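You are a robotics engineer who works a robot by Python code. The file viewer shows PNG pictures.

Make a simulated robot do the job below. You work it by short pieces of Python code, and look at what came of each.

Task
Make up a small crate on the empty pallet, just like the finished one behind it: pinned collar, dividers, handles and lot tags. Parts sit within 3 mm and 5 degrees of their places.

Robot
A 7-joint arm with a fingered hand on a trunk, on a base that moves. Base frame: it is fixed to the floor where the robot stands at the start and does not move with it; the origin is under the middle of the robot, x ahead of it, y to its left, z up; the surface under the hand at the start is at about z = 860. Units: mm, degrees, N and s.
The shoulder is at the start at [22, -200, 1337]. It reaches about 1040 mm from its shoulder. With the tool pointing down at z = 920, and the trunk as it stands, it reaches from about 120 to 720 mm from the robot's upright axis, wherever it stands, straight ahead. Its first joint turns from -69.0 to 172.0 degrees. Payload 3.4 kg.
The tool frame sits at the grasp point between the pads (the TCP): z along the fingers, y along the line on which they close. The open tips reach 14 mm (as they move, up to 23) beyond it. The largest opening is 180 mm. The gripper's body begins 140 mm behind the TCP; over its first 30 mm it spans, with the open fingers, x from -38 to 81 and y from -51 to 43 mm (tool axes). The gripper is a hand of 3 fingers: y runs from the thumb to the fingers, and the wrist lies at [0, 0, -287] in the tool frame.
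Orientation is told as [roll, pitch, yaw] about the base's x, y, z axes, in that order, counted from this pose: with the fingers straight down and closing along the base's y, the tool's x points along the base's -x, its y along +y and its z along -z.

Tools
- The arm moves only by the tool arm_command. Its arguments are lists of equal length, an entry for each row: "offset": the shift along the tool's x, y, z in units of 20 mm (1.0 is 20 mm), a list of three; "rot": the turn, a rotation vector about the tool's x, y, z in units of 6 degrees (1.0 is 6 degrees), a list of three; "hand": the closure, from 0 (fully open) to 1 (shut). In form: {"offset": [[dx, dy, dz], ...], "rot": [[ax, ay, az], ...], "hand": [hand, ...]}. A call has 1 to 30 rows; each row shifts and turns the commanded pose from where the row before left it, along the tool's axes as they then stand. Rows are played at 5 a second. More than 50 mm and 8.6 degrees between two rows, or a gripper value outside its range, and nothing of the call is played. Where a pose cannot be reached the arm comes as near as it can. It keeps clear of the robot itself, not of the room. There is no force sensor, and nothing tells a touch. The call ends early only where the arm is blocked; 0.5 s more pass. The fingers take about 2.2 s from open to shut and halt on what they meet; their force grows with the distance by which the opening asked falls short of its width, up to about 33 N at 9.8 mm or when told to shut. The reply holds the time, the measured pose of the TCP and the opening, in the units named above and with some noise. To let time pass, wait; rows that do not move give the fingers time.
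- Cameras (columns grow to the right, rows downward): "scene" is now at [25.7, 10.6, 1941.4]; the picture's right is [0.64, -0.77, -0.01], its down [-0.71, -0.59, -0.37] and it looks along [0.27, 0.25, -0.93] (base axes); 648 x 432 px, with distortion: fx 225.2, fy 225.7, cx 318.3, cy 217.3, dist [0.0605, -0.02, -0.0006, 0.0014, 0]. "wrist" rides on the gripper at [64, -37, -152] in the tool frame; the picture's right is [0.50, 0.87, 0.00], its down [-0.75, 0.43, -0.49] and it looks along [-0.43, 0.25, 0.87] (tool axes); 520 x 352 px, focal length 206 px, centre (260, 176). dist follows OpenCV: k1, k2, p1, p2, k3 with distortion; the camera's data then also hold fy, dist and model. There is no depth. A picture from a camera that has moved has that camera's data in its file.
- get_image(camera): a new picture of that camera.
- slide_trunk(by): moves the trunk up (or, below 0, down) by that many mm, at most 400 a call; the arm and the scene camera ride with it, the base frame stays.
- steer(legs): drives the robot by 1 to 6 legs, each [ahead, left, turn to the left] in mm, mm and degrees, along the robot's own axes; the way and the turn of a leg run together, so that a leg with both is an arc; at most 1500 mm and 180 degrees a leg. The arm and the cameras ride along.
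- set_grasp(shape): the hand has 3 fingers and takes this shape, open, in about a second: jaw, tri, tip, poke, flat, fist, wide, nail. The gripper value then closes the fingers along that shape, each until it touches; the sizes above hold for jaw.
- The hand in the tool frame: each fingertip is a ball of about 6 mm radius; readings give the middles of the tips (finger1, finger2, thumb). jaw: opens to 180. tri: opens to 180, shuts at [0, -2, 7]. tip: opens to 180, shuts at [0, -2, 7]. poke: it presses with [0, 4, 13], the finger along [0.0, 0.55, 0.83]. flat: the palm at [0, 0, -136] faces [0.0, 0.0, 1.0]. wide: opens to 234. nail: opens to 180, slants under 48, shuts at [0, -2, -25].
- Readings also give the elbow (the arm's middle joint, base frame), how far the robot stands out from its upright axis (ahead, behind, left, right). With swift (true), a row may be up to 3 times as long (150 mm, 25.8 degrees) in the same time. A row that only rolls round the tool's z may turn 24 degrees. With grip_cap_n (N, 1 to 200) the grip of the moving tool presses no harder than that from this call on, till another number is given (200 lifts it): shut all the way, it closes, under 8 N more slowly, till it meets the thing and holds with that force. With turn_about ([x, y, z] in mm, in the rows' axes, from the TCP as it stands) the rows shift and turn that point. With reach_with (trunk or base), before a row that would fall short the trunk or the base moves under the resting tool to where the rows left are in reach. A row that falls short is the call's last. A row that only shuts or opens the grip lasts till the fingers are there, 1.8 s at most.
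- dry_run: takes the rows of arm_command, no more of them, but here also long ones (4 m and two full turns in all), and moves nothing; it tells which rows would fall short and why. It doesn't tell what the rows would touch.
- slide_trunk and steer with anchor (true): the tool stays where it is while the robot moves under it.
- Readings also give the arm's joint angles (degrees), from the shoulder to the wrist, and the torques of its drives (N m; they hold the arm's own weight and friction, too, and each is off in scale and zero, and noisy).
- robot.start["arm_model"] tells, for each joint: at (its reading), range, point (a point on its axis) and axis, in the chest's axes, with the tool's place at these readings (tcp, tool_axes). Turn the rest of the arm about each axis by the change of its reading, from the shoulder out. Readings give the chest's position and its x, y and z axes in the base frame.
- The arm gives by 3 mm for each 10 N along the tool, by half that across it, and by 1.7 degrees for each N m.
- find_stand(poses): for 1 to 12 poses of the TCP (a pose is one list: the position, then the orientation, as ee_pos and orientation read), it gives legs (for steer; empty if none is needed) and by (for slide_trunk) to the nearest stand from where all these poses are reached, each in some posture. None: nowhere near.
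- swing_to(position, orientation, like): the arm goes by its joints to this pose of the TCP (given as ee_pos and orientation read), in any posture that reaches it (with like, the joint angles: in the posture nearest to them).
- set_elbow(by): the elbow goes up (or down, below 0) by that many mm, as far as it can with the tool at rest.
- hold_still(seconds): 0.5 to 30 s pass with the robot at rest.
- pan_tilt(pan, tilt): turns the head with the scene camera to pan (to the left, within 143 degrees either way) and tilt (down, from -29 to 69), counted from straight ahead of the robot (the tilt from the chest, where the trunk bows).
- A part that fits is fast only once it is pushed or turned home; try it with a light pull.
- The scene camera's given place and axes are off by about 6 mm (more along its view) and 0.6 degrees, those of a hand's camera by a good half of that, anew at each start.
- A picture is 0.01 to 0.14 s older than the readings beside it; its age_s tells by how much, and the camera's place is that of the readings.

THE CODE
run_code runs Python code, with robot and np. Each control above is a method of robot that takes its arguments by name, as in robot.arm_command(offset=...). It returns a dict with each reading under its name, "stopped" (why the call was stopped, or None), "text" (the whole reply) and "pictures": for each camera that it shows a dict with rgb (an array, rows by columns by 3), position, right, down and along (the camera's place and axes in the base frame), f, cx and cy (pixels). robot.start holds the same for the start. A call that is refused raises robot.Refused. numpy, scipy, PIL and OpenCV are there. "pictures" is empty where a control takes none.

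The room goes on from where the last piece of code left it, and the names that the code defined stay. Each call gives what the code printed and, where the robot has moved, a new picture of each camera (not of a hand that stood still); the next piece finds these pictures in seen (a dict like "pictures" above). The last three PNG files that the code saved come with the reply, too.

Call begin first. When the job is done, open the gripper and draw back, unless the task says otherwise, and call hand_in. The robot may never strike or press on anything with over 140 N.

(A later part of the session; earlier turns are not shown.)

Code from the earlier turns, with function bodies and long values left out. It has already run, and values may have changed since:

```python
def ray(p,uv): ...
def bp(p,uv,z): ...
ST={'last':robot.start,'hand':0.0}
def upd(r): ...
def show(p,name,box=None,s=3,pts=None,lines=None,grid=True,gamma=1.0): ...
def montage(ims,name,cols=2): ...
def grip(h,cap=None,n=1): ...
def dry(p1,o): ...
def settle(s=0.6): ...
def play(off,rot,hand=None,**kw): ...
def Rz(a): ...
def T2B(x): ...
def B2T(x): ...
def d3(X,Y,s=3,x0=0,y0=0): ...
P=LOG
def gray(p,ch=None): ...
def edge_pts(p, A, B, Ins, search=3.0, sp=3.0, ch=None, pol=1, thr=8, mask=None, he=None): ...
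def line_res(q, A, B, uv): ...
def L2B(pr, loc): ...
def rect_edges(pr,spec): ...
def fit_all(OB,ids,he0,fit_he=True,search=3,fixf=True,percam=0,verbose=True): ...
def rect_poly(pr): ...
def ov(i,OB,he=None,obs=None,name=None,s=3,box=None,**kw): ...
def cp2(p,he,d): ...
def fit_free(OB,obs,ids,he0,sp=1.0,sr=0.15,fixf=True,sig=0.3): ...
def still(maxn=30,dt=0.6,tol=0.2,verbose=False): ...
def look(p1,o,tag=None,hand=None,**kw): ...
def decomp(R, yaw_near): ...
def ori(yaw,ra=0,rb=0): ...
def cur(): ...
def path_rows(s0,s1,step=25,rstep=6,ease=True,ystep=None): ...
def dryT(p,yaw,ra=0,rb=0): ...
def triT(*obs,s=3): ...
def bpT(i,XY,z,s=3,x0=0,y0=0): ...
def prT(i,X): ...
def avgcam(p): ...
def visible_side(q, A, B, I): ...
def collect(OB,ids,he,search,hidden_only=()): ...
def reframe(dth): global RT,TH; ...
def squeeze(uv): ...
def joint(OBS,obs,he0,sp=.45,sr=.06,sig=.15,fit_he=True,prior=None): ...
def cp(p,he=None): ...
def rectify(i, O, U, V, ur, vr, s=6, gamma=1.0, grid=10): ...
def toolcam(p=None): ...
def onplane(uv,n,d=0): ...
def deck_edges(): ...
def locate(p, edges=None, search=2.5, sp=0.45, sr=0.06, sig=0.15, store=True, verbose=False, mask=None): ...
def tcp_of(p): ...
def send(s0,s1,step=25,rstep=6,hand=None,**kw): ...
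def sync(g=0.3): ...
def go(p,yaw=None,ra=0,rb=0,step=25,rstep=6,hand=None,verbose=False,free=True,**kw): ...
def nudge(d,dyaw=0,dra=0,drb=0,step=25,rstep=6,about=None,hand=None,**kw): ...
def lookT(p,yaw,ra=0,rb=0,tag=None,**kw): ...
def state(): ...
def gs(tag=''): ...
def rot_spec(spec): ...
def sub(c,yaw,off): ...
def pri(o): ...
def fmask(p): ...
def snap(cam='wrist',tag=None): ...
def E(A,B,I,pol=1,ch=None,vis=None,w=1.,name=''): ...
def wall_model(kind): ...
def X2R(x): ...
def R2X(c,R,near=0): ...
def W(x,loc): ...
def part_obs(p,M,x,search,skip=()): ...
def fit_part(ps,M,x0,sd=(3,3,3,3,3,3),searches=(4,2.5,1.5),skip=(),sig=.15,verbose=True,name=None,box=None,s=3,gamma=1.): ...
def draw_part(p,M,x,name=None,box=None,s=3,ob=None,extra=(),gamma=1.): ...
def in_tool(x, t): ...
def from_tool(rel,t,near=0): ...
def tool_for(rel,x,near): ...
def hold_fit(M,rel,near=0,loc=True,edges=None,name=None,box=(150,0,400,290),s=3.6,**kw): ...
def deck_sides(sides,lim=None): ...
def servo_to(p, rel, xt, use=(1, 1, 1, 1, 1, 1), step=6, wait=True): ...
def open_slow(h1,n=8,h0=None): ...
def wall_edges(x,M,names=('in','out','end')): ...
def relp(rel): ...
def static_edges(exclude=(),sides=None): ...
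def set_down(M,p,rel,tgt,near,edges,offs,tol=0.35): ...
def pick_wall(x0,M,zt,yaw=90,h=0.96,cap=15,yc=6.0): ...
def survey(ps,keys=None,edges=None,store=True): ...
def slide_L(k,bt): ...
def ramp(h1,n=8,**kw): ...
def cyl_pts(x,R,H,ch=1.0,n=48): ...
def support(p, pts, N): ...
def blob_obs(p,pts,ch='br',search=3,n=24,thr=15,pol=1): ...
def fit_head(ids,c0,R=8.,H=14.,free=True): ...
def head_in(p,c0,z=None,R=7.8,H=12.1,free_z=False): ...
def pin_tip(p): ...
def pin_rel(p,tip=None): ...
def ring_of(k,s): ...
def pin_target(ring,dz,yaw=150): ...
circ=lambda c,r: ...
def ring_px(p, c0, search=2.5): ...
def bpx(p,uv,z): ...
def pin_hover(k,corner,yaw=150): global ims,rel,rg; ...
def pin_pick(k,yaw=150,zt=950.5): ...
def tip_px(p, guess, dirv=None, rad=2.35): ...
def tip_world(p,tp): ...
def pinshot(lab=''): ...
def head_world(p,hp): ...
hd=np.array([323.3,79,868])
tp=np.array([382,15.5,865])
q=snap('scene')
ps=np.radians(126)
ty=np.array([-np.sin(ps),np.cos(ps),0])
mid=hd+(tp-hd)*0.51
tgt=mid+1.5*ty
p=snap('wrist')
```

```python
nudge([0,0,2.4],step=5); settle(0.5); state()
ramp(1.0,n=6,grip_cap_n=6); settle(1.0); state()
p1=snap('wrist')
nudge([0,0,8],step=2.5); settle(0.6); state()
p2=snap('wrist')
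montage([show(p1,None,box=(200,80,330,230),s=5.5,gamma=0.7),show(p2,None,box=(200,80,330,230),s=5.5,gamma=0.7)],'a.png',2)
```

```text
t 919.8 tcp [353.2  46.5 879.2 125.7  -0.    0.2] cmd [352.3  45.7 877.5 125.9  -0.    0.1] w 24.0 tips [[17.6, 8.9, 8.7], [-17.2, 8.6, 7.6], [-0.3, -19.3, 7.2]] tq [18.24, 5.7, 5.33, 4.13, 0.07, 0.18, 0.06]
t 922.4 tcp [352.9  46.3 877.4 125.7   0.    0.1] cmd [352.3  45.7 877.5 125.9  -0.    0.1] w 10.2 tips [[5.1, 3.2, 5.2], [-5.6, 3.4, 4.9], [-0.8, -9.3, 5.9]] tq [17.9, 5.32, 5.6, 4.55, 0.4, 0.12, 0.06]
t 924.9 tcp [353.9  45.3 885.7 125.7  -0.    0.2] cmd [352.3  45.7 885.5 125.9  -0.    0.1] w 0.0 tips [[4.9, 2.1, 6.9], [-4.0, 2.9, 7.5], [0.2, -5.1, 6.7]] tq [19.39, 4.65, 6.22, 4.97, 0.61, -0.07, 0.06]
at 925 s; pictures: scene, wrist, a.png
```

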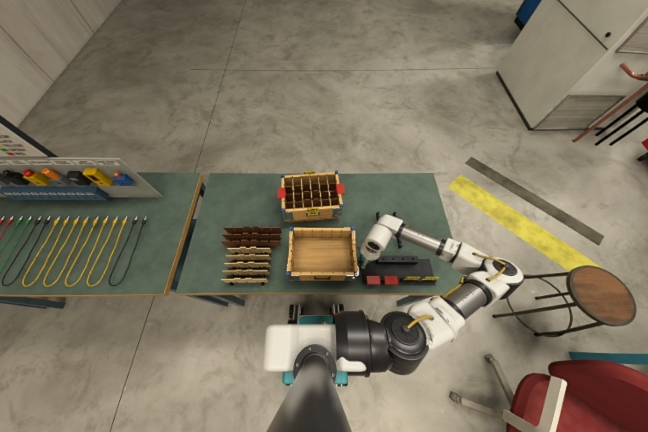

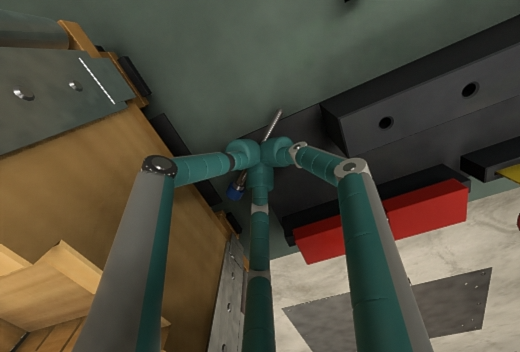

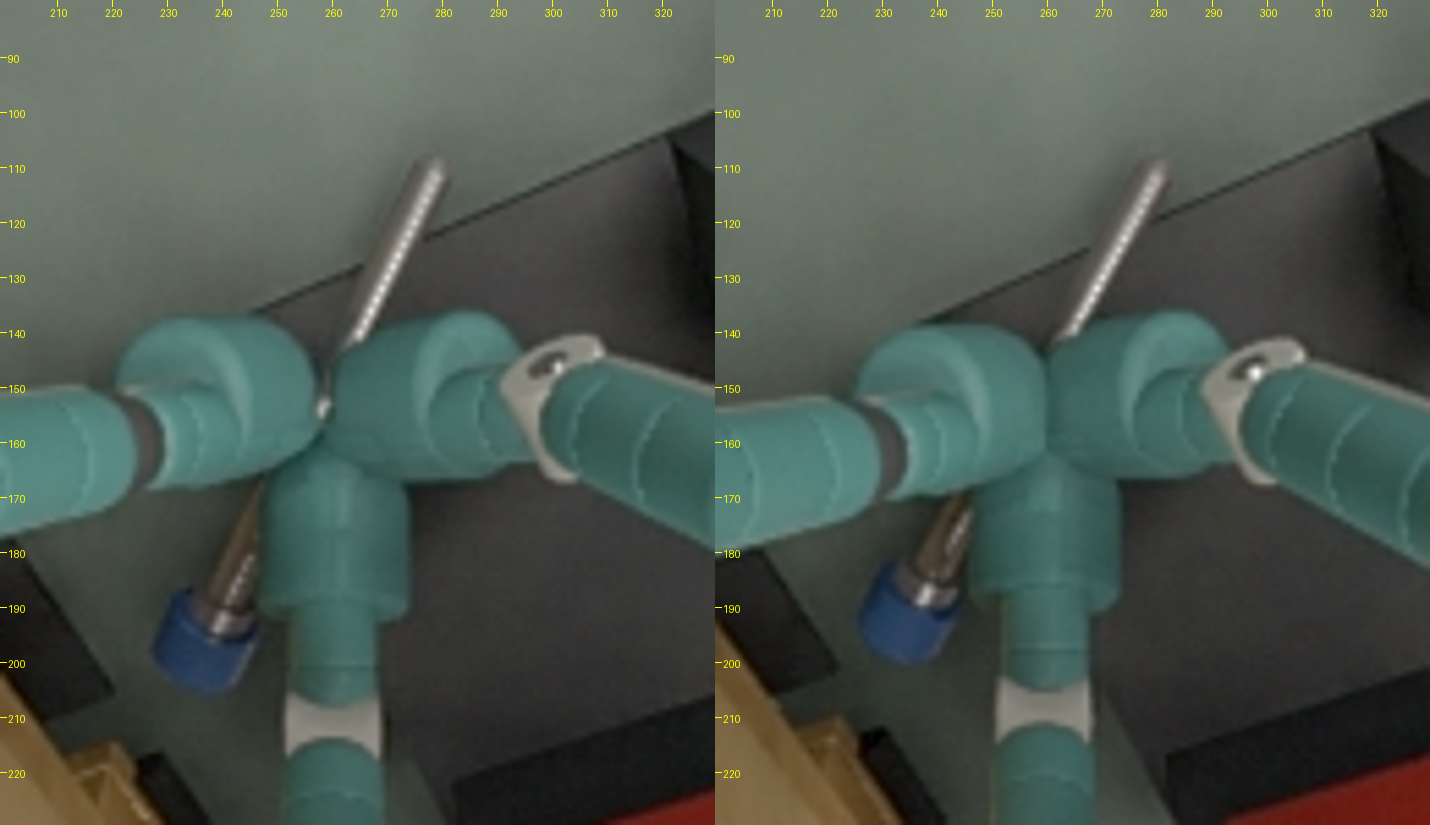

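```python
ramp(0.86,n=4); settle(0.5)
p=snap('wrist'); print(p['id'],tcp_of(p))
print('mat edge', bpx(P[243],(316,100),864), bpx(P[243],(241,132.5),864), bpx(P[243],(282,228),864), bpx(P[243],(270,204),864), bpx(P[241],(237.5,128),864))
show(p,'a.png',box=(190,70,340,240),s=7,gamma=0.7)
sc=snap('scene'); 
for uv in [(398,232),(399,246),(377,213),(377,220)]: print(uv,B2T(bp(sc,uv,870)))
print(bpx(P[241],(315,22),862),bpx(P[241],(335,10),862))
```

```text
246 [353.   45.4 885.6 125.7  -0.1   0.2]
mat edge [371.7 -15.  864. ] [372.4  53.2 864. ] [251.5  61.2 864. ] [289.2  60.4 864. ] [373.5  58.7 864. ]
(398, 232) [ 531.1 -135.7  870. ]
(399, 246) [ 454.3 -127.8  870. ]
(377, 213) [644.  -41.9 870. ]
(377, 220) [601.2 -36.7 870. ]
[427.  -50.5 862. ] [427.4 -69.  862. ]
at 927 s; pictures: scene, wrist, a.png
```

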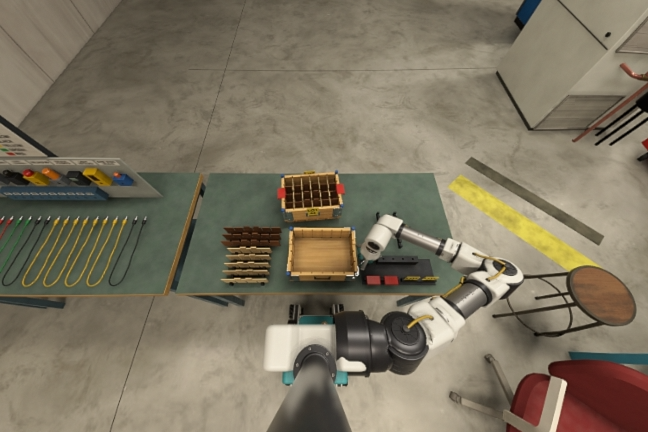

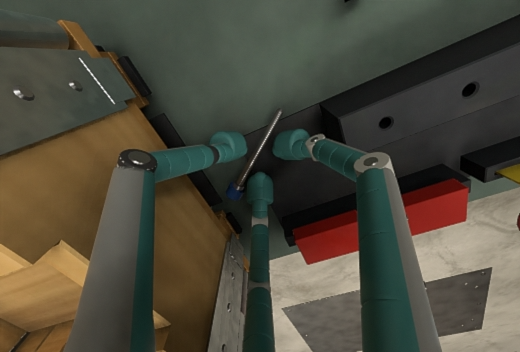

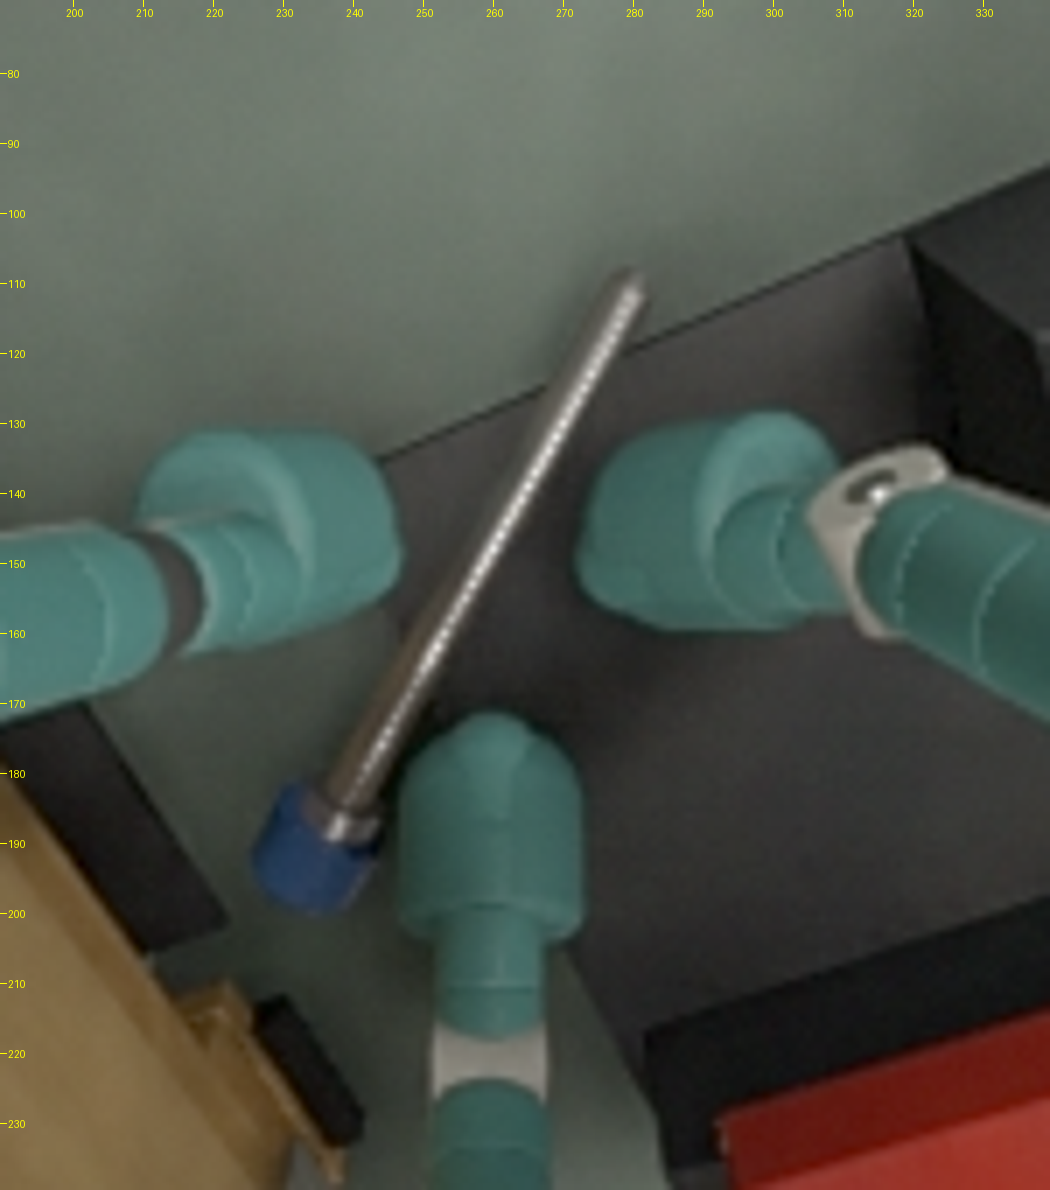

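```python
nudge([-2,2.5,-7.6],step=4); settle(0.5); state()
ramp(1.0,n=6,grip_cap_n=4); settle(1.2); state()
ims=[show(snap('wrist'),None,box=(190,70,340,240),s=3.4,gamma=0.7)]
for d in ([10,-3,0],[10,-3,0],[8,-2,0]):
    nudge(d,step=3); settle(0.5); state()
    ims.append(show(snap('wrist'),None,box=(190,70,340,240),s=3.4,gamma=0.7))
montage(ims,'a.png',2)
```

```text
t 929.2 tcp [350.2  47.2 878.  125.7  -0.    0.2] cmd [350.3  48.2 877.9 125.9  -0.    0.1] w 25.2 tips [[16.5, 9.0, 6.9], [-15.5, 9.4, 6.7], [0.0, -18.9, 7.4]] tq [18.64, 4.67, 5.91, 5.09, 0.62, 0.03, 0.05]
t 932.8 tcp [350.2  48.2 878.4 125.7  -0.    0.2] cmd [350.3  48.2 877.9 125.9  -0.    0.1] w 7.0 tips [[5.3, 2.9, 6.4], [-5.0, 3.8, 6.0], [0.2, -9.1, 5.1]] tq [18.33, 4.87, 5.56, 4.78, 0.31, 0.03, 0.03]
t 935.1 tcp [361.5  44.8 878.  125.7  -0.    0.2] cmd [360.3  45.2 877.9 125.9  -0.    0.1] w 6.4 tips [[5.3, 2.9, 6.4], [-5.0, 3.8, 6.0], [0.2, -9.1, 5.1]] tq [19.53, 4.46, 6.21, 4.62, 0.27, -0.04, 0.02]
t 937.2 tcp [371.5  43.1 877.9 125.7  -0.    0.2] cmd [370.3  42.2 877.9 125.9  -0.    0.1] w 6.5 tips [[5.3, 2.9, 6.4], [-5.0, 3.8, 6.0], [0.2, -9.1, 5.1]] tq [19.29, 4.8, 5.65, 4.73, 0.22, -0.06, 0.07]
t 939.3 tcp [378.5  40.7 878.6 125.7  -0.    0.2] cmd [378.3  40.2 877.9 125.9  -0.    0.1] w 6.4 tips [[5.3, 2.9, 6.4], [-5.0, 3.8, 6.0], [-0.3, -8.7, 6.0]] tq [19.99, 5.1, 5.87, 4.51, 0.07, -0.21, 0.08]
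at 939 s; pictures: scene, wrist, a.png
```

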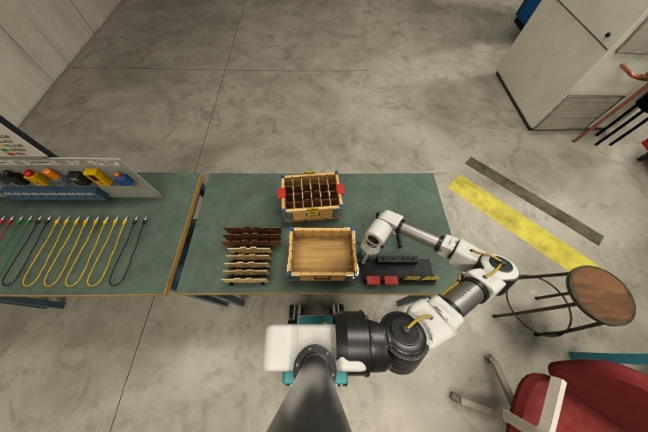

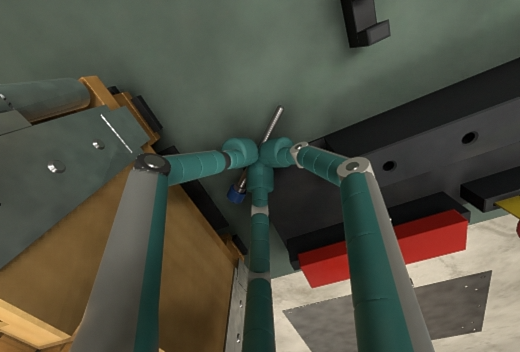

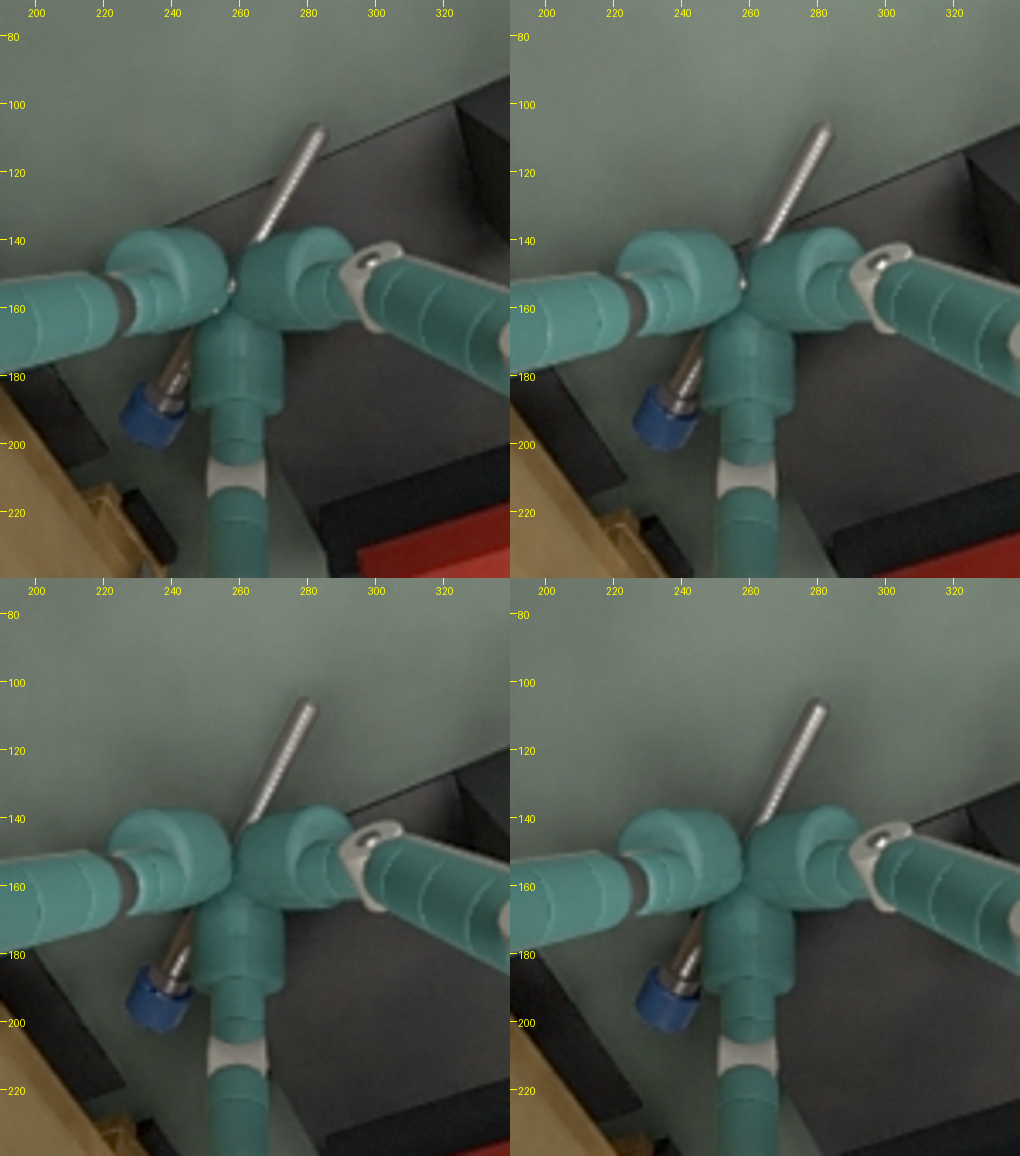

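```python
ims=[]
for d in ([7,0,-0.8],[7,0,-1.4],[16,0,-1.2],[12,-12,0]):
    nudge(d,step=3); settle(0.5); state()
    ims.append(show(snap('wrist'),None,box=(190,70,340,240),s=3.4,gamma=0.7))
    if ST['last']['grip_width']<2: break
montage(ims,'a.png',2)
```

```text
t 941.1 tcp [385.8  40.  878.3 125.7  -0.    0.2] cmd [385.3  40.2 877.1 125.9  -0.    0.1] w 6.4 tips [[3.9, 4.1, 5.7], [-5.0, 3.8, 6.0], [-0.3, -8.7, 6.0]] tq [20.62, 4.45, 6.42, 3.61, -0.23, -0.44, 0.08]
t 943.1 tcp [391.8  40.6 876.4 125.7   0.1   0.2] cmd [392.3  40.2 875.8 125.9  -0.    0.1] w 6.6 tips [[3.9, 4.1, 5.7], [-5.0, 3.8, 6.0], [-0.3, -8.7, 6.0]] tq [20.3, 5.75, 6.03, 3.02, -0.46, -0.24, 0.02]
t 945.7 tcp [406.6  42.7 876.2 125.7   0.    0.3] cmd [408.3  40.2 874.5 125.9  -0.    0.1] w 6.9 tips [[3.5, 4.2, 6.3], [-4.6, 4.4, 6.4], [-0.3, -8.7, 6.0]] tq [21.1, 4.18, 6.18, 2.39, -0.9, -0.76, 0.0]
t 948.3 tcp [419.8  30.4 876.  125.8   0.1   0.2] cmd [420.3  28.2 874.5 125.9  -0.    0.1] w 7.1 tips [[3.7, 3.2, 5.6], [-5.9, 2.9, 6.3], [0.0, -8.6, 6.0]] tq [20.27, 5.72, 5.92, 2.34, -0.71, 0.1, 0.03]
at 948 s; pictures: scene, wrist, a.png
```

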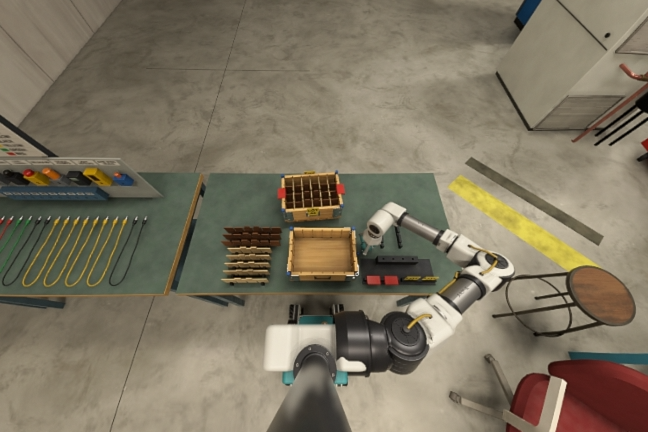

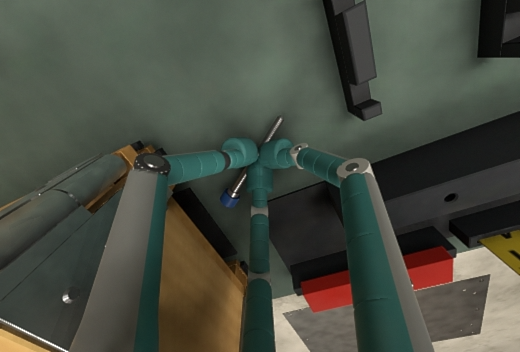

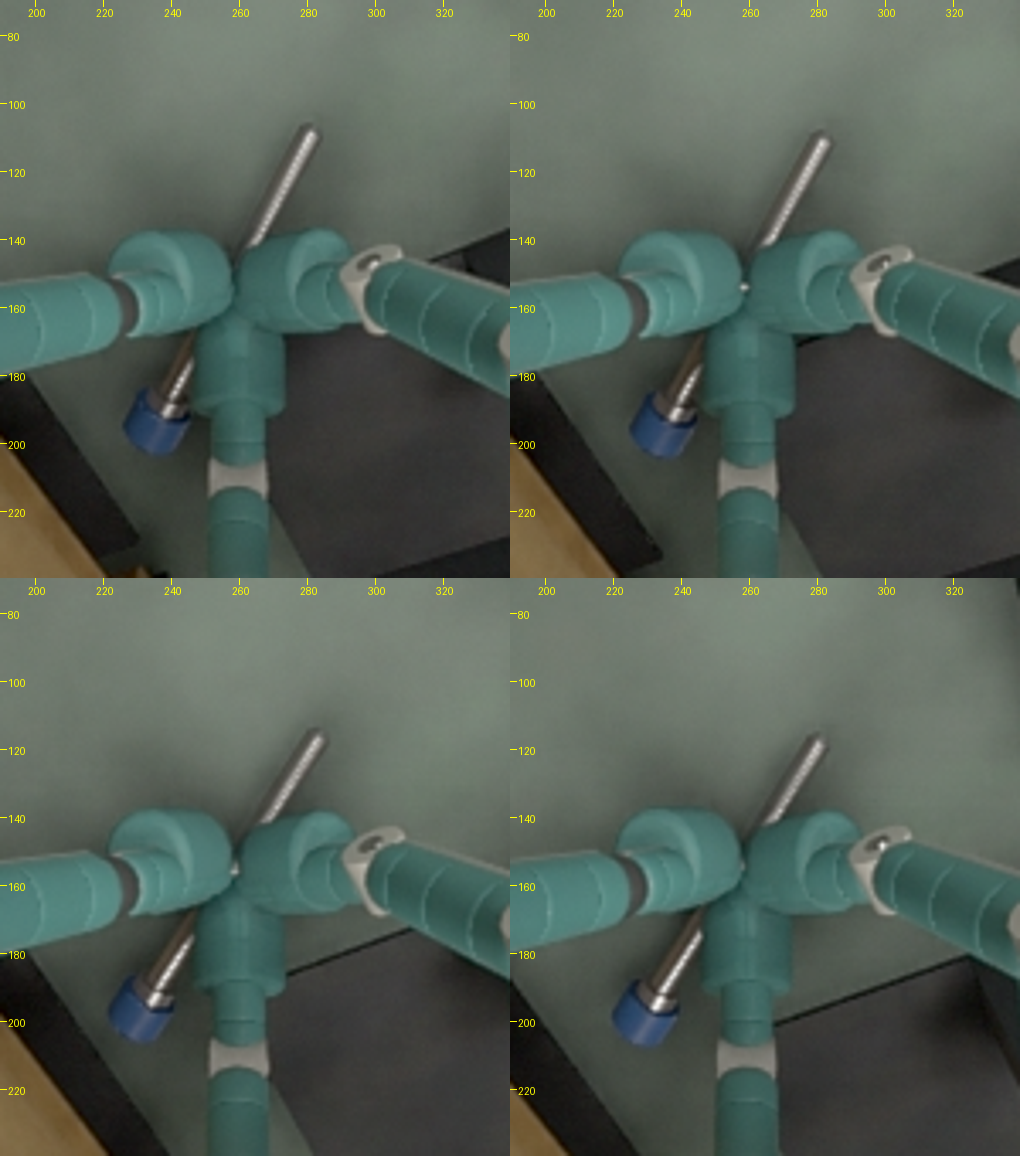

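```python
nudge([0,0,0.8],step=3)
nudge([22,-16,0],step=3); settle(0.5); state()
ramp(0.87,n=6); settle(0.5)
nudge([0,0,8],step=4); settle(0.6); state()
p=snap('wrist'); print(p['id'],tcp_of(p))
show(p,'a.png',box=(190,70,340,240),s=7,gamma=0.7)
```

```text
t 951.9 tcp [442.5  13.1 876.1 125.7   0.1   0.2] cmd [442.3  12.2 875.3 125.9  -0.    0.1] w 7.1 tips [[3.7, 3.2, 5.6], [-5.9, 2.9, 6.3], [0.0, -8.6, 6.0]] tq [22.01, 4.93, 6.43, 2.64, -0.44, 0.0, 0.02]
t 955.7 tcp [444.1  11.7 884.1 125.7  -0.    0.2] cmd [442.3  12.2 883.3 125.9  -0.    0.1] w 23.1 tips [[15.7, 9.8, 6.9], [-14.6, 8.9, 7.4], [-0.1, -18.2, 6.6]] tq [22.22, 4.66, 6.62, 3.97, 0.6, 0.04, 0.07]
256 [443.6  11.4 883.6 125.7  -0.1   0.2]
at 956 s; pictures: scene, wrist, a.png
```

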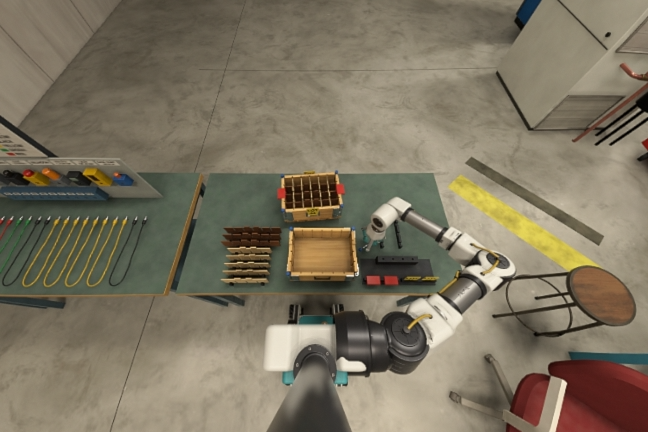

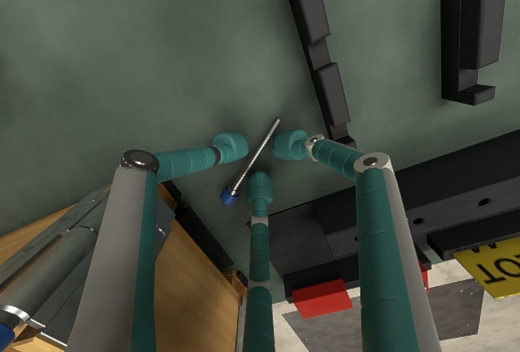

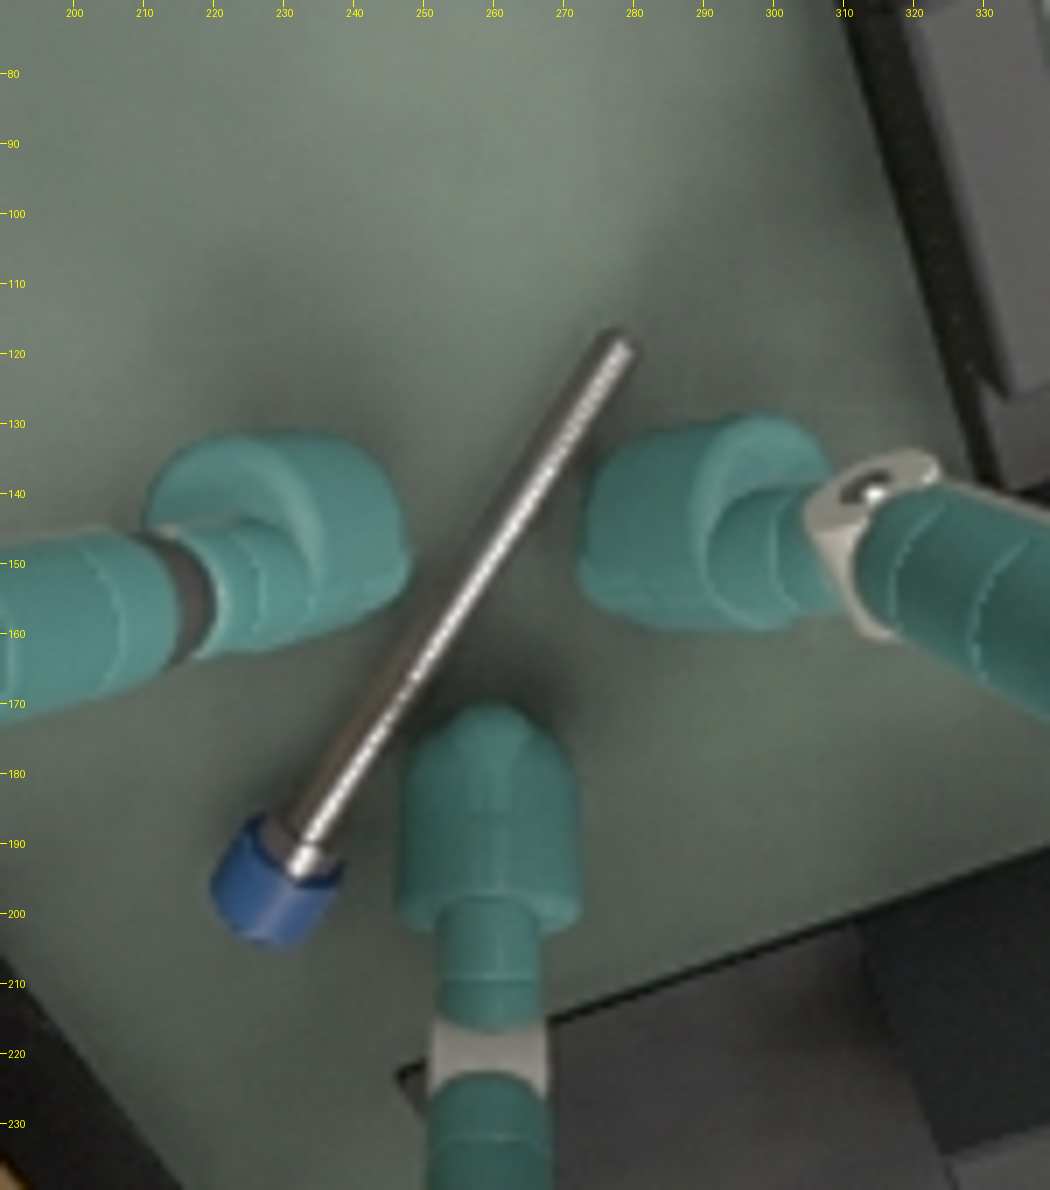

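```python
hd=bpx(p,(228.5,195.5),869); col=bpx(p,(233,189.5),868.5); tp=bpx(p,(278,118),864.8)
u=(tp-col)/np.linalg.norm(tp-col); print(hd,col,tp,np.linalg.norm(tp-col),np.degrees(np.arctan2(u[1],u[0]))+180)
yw=np.degrees(np.arctan2(u[1],u[0]))+180
ps=np.radians(yw); ty=np.array([-np.sin(ps),np.cos(ps),0])
g=col+11*u+1.5*ty
go([g[0],g[1],888],yw,step=6,verbose=True)
p=snap('wrist'); ims=[show(p,None,box=(190,70,340,240),s=4.5,gamma=0.7)]
go([g[0],g[1],876.0],yw,step=4,verbose=True); state()
p=snap('wrist'); ims.append(show(p,None,box=(190,70,340,240),s=4.5,gamma=0.7))
montage(ims,'a.png',2)
```

```text
[416.9  56.4 869. ] [421.1  49.3 868.5] [465.9 -15.2 864.8] 78.64870088643282 124.80183467338139
t 958.9 [427.9  38.9 888.2 124.8   0.1  -0.1] off [ 1.8 -0.5  0.2 -0.   0.1 -0.1] j [71, 61, -89, 109, -105, 78, 14]
t 961.4 [426.4  39.9 877.3 124.8   0.1  -0.1] off [ 0.3  0.5  1.3 -0.   0.1 -0.1] j [70, 60, -89, 108, -106, 77, 15]
t 961.4 tcp [426.4  39.9 877.3 124.8   0.1  -0.1] cmd [426.2  39.5 876.4 124.8   0.   -0. ] w 23.1 tips [[15.7, 9.8, 6.9], [-14.6, 8.9, 7.4], [-0.1, -18.2, 6.6]] tq [22.78, 4.8, 6.68, 4.12, 0.57, -0.01, -0.03]
at 961 s; pictures: scene, wrist, a.png
```

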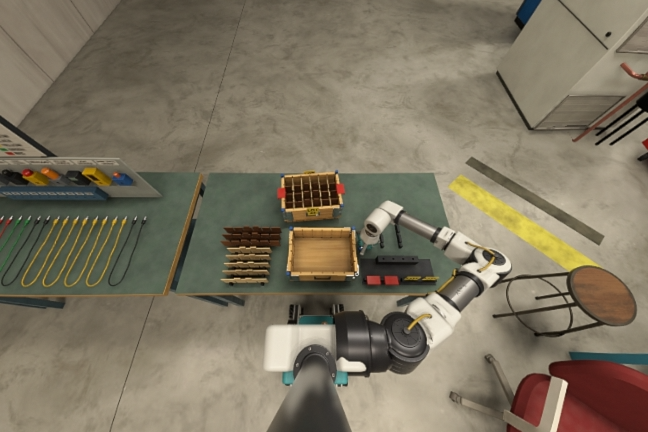

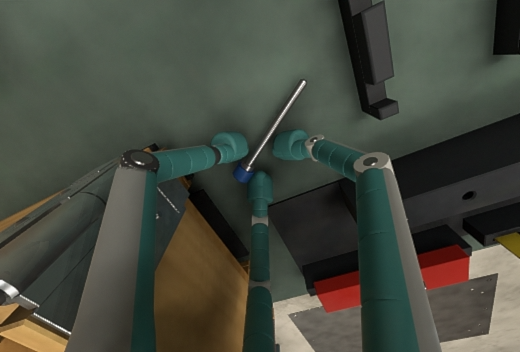

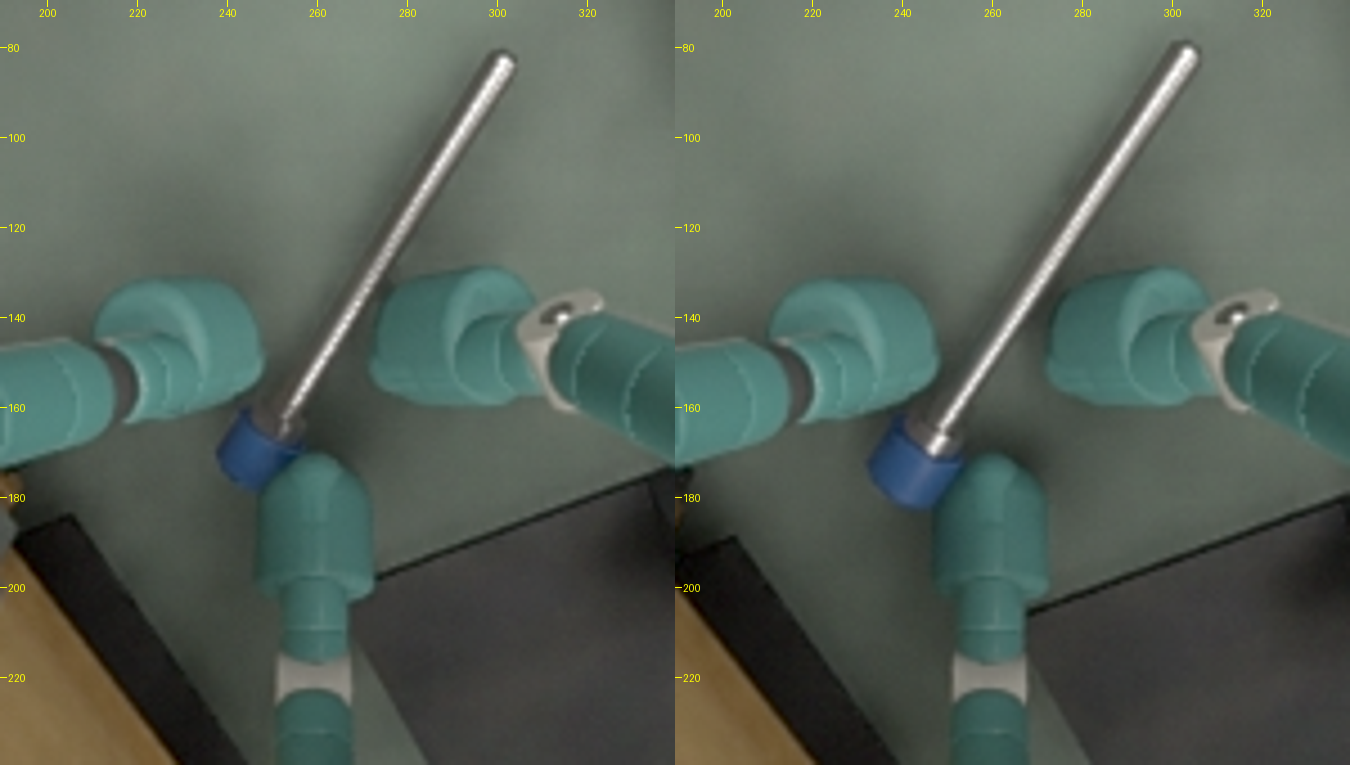

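```python
nudge([4*u[0],4*u[1],-1.2],step=3); settle(0.5); state()
ramp(1.0,n=6,grip_cap_n=6); settle(1.2); state()
p=snap('wrist'); ims=[show(p,None,box=(190,60,340,230),s=3.4,gamma=0.7)]
for dz in (4,6):
    nudge([0,0,dz],step=2); settle(0.8); state()
    p=snap('wrist'); ims.append(show(p,None,box=(190,60,340,230),s=3.4,gamma=0.7))
montage(ims,'a.png',3)
```

```text
t 962.8 tcp [427.   37.4 874.8 124.8   0.1  -0.1] cmd [428.5  36.3 875.2 124.8   0.   -0. ] w 23.1 tips [[15.7, 9.8, 6.9], [-14.6, 8.9, 7.4], [-0.1, -18.2, 6.6]] tq [22.6, 4.12, 6.64, 4.61, 0.6, 0.01, 0.04]
t 966.0 tcp [428.6  36.2 875.2 124.8   0.1  -0.1] cmd [428.5  36.3 875.2 124.8   0.   -0. ] w 9.1 tips [[4.7, 4.0, 7.1], [-5.0, 3.5, 6.2], [-0.1, -9.3, 5.8]] tq [21.31, 4.54, 6.25, 4.38, 0.41, 0.01, 0.01]
t 967.8 tcp [428.6  36.4 879.1 124.8   0.1  -0.1] cmd [428.5  36.3 879.2 124.8   0.   -0. ] w 6.5 tips [[4.7, 4.0, 7.1], [-5.3, 3.1, 6.5], [0.5, -6.0, 6.7]] tq [21.88, 4.19, 6.48, 4.3, 0.57, -0.07, 0.08]
t 970.3 tcp [428.9  35.4 885.  124.8   0.1  -0.1] cmd [428.5  36.3 885.2 124.8   0.   -0. ] w 0.0 tips [[5.6, 3.4, 7.7], [-4.4, 1.3, 7.3], [-0.4, -5.0, 7.7]] tq [22.55, 3.89, 6.64, 4.24, 0.58, 0.02, 0.04]
at 970 s; pictures: scene, wrist, a.png
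```

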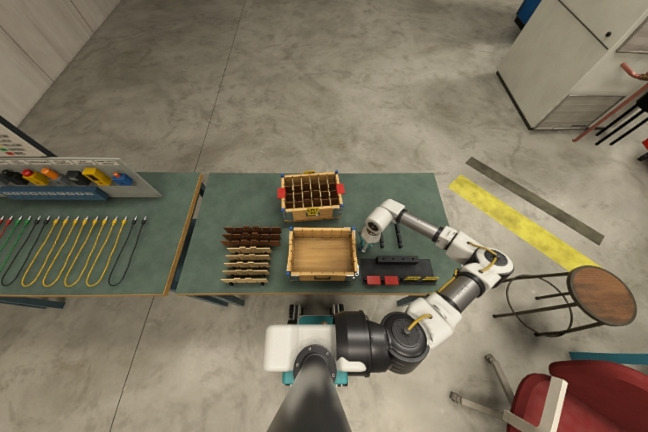

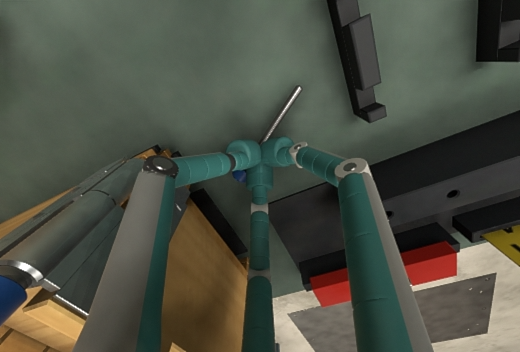

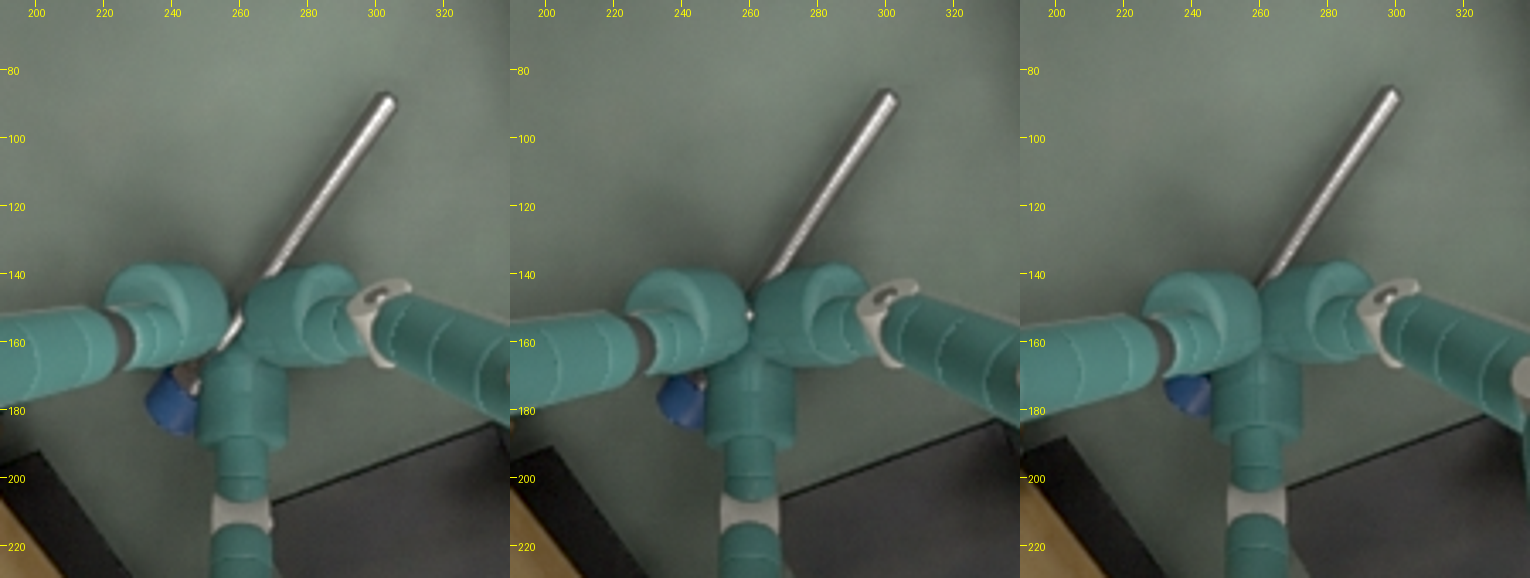

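```python
ramp(0.87,n=4); settle(0.5)
p=snap('wrist'); pa=p
go([435,20,1050],125,step=25,verbose=True)
r=robot.set_grasp(shape='nail'); upd(r); ST['hand']=0; state()
for h in (0.5,0.7,0.8,0.86,0.9,0.93):
    grip(h); settle(0.5); gs(h)
p=snap('wrist')
montage([show(pa,None,s=2,gamma=0.7),show(p,None,s=2,gamma=0.7)],'a.png',1)
```

```text
t 975.8 [ 433.5   20.4 1048.9  124.8    0.1   -0.1] off [-1.5  0.4 -1.1 -0.2  0.1 -0.1] j [84, 65, -81, 112, -92, 94, 12]
t 976.7 tcp [ 433.5   20.5 1048.9  124.8    0.1   -0.1] cmd [ 434.6   20.1 1049.7  124.9    0.    -0. ] w 179.7 tips [[83.2, 48.2, 7.4], [-83.4, 48.4, 7.7], [-0.3, -96.8, 7.8]] tq [22.3, 1.74, 6.63, 1.9, 0.57, 0.01, 0.04]
0.5 w 89.9 tips [[44.4, 26.5, 7.9], [-44.9, 27.0, 6.8], [-0.5, -50.6, 6.8]]
0.7 w 53.8 tips [[27.5, 16.1, -16.7], [-28.6, 15.9, -16.9], [0.0, -34.3, -17.1]]
0.8 w 35.0 tips [[20.6, 11.9, -24.8], [-21.1, 11.8, -23.3], [-0.2, -24.3, -24.1]]
0.86 w 25.4 tips [[16.4, 9.1, -24.0], [-15.9, 10.7, -24.7], [0.7, -18.9, -24.5]]
0.9 w 18.4 tips [[13.4, 8.3, -25.3], [-13.6, 7.7, -25.6], [0.4, -14.9, -25.1]]
0.93 w 12.2 tips [[11.0, 5.7, -25.1], [-9.4, 6.1, -25.4], [-0.5, -13.2, -24.9]]
at 988 s; pictures: scene, wrist, a.png
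```

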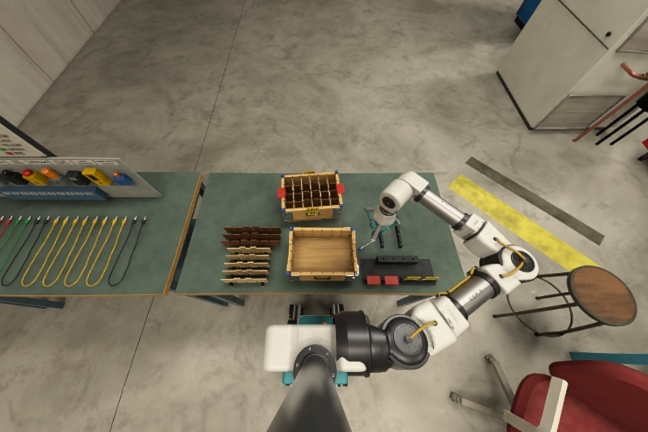

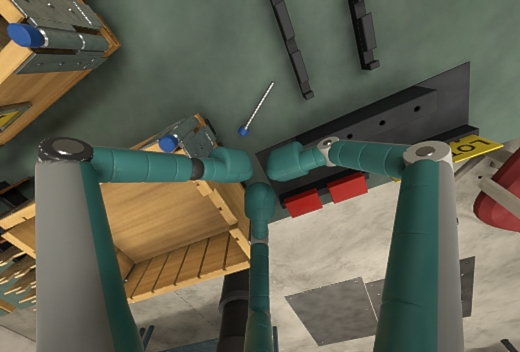

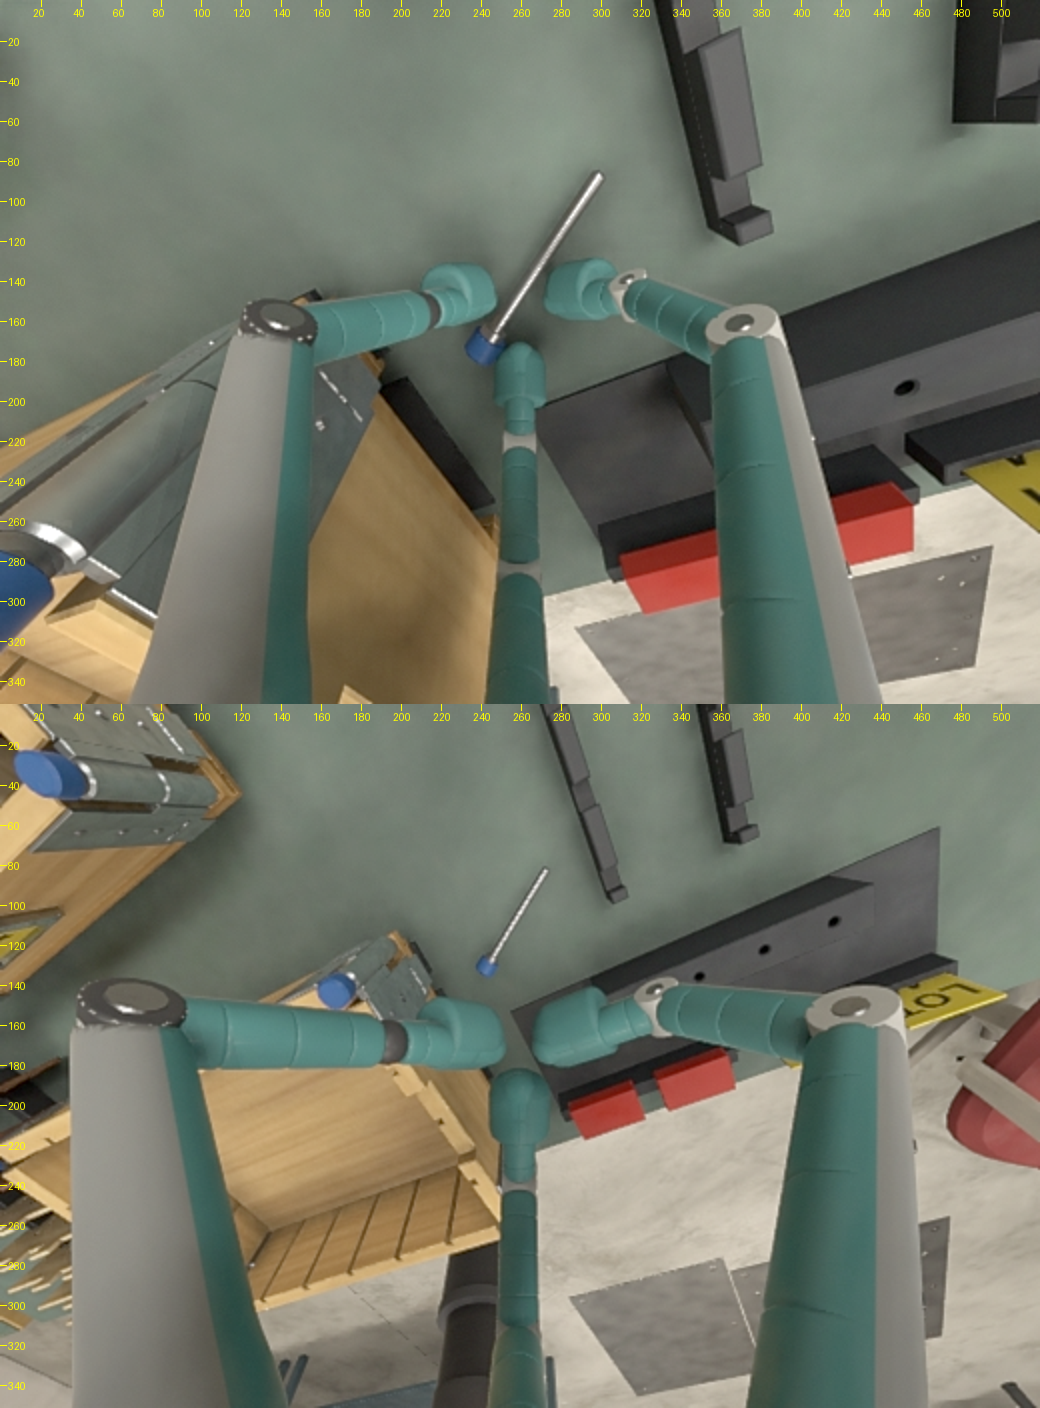

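```python
pb=p
print(pa['id'],pb['id'])
montage([show(pa,None,box=(220,0,400,190),s=4.2,gamma=0.6),show(pb,None,box=(225,20,345,147),s=6.3,gamma=0.6)],'a.png',2)
```

```text
262 263
at 988 s; pictures: a.png
```

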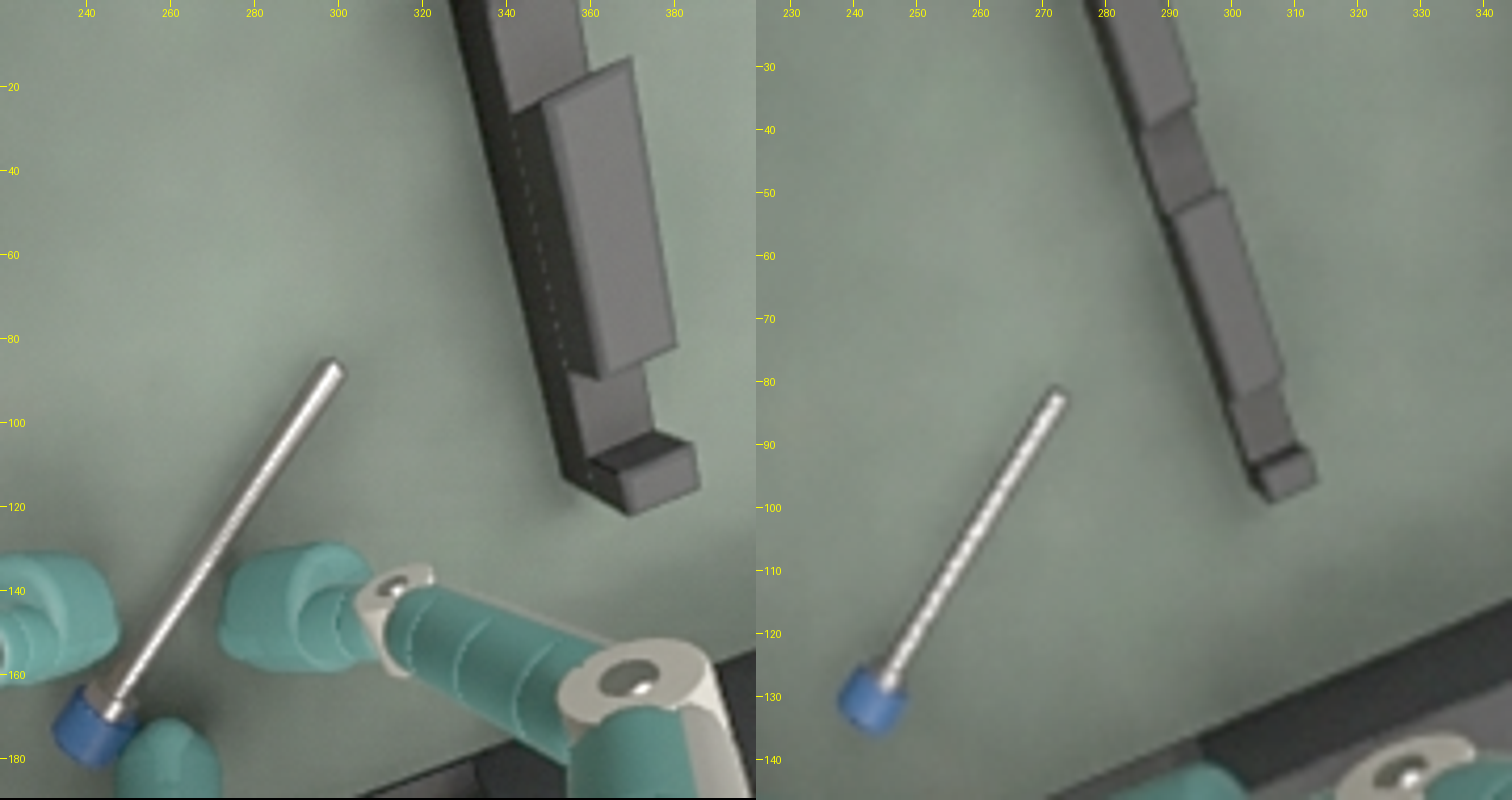

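```python
def tri2(pairs):
    A=np.zeros((3,3)); b=np.zeros(3); L=[]
    for p,uv in pairs:
        p=P[p] if isinstance(p,(int,np.integer)) else p
        q=cp(p); v=ray(q,uv)[0]; v=v/np.linalg.norm(v); o=np.array(q['position']); Mx=np.eye(3)-np.outer(v,v); A+=Mx; b+=Mx@o; L.append((Mx,o))
    X=np.linalg.solve(A,b); return B2T(X), max(np.linalg.norm(Mx@(X-o)) for Mx,o in L)
fa=lambda x,y:(220+x/4.2-.5,y/4.2-.5); fb=lambda x,y:(225+(x-756)/6.3-.5,20+y/6.3-.5)
for A_,B_ in [((630,58),(1225,188)),((677,346),(1286,378)),((700,486),(1319,481)),((628,516),(1271,503)),((334,370),(1057,397)),((95,725),(873,701))]:
    print(tri2([(pa,fa(*A_)),(pb,fb(*B_))]))
# knuckles in nail shape from picture pb (thumb knuckle on plane x=0)
print(onplane((64,150),[1,0,0],0), onplane((198,170),[1,0,0],0))
```

```text
(array([488.6, -60.4, 890.2]), np.float64(0.258303814751788))
(array([449.7, -60.8, 889.1]), np.float64(0.2775421001759081))
(array([426.3, -60.9, 889.1]), np.float64(0.20144188223702078))
(array([426. , -49.5, 888.3]), np.float64(0.004123081904063062))
(array([464.6, -14.5, 864.9]), np.float64(0.19168342850536005))
(array([417.6,  58.9, 864.6]), np.float64(0.10976696503019688))
[  0.  -85.6 -77.5] [  0.  -39.  -49.6]
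at 988 s; pictures: none, as the robot has not moved
```

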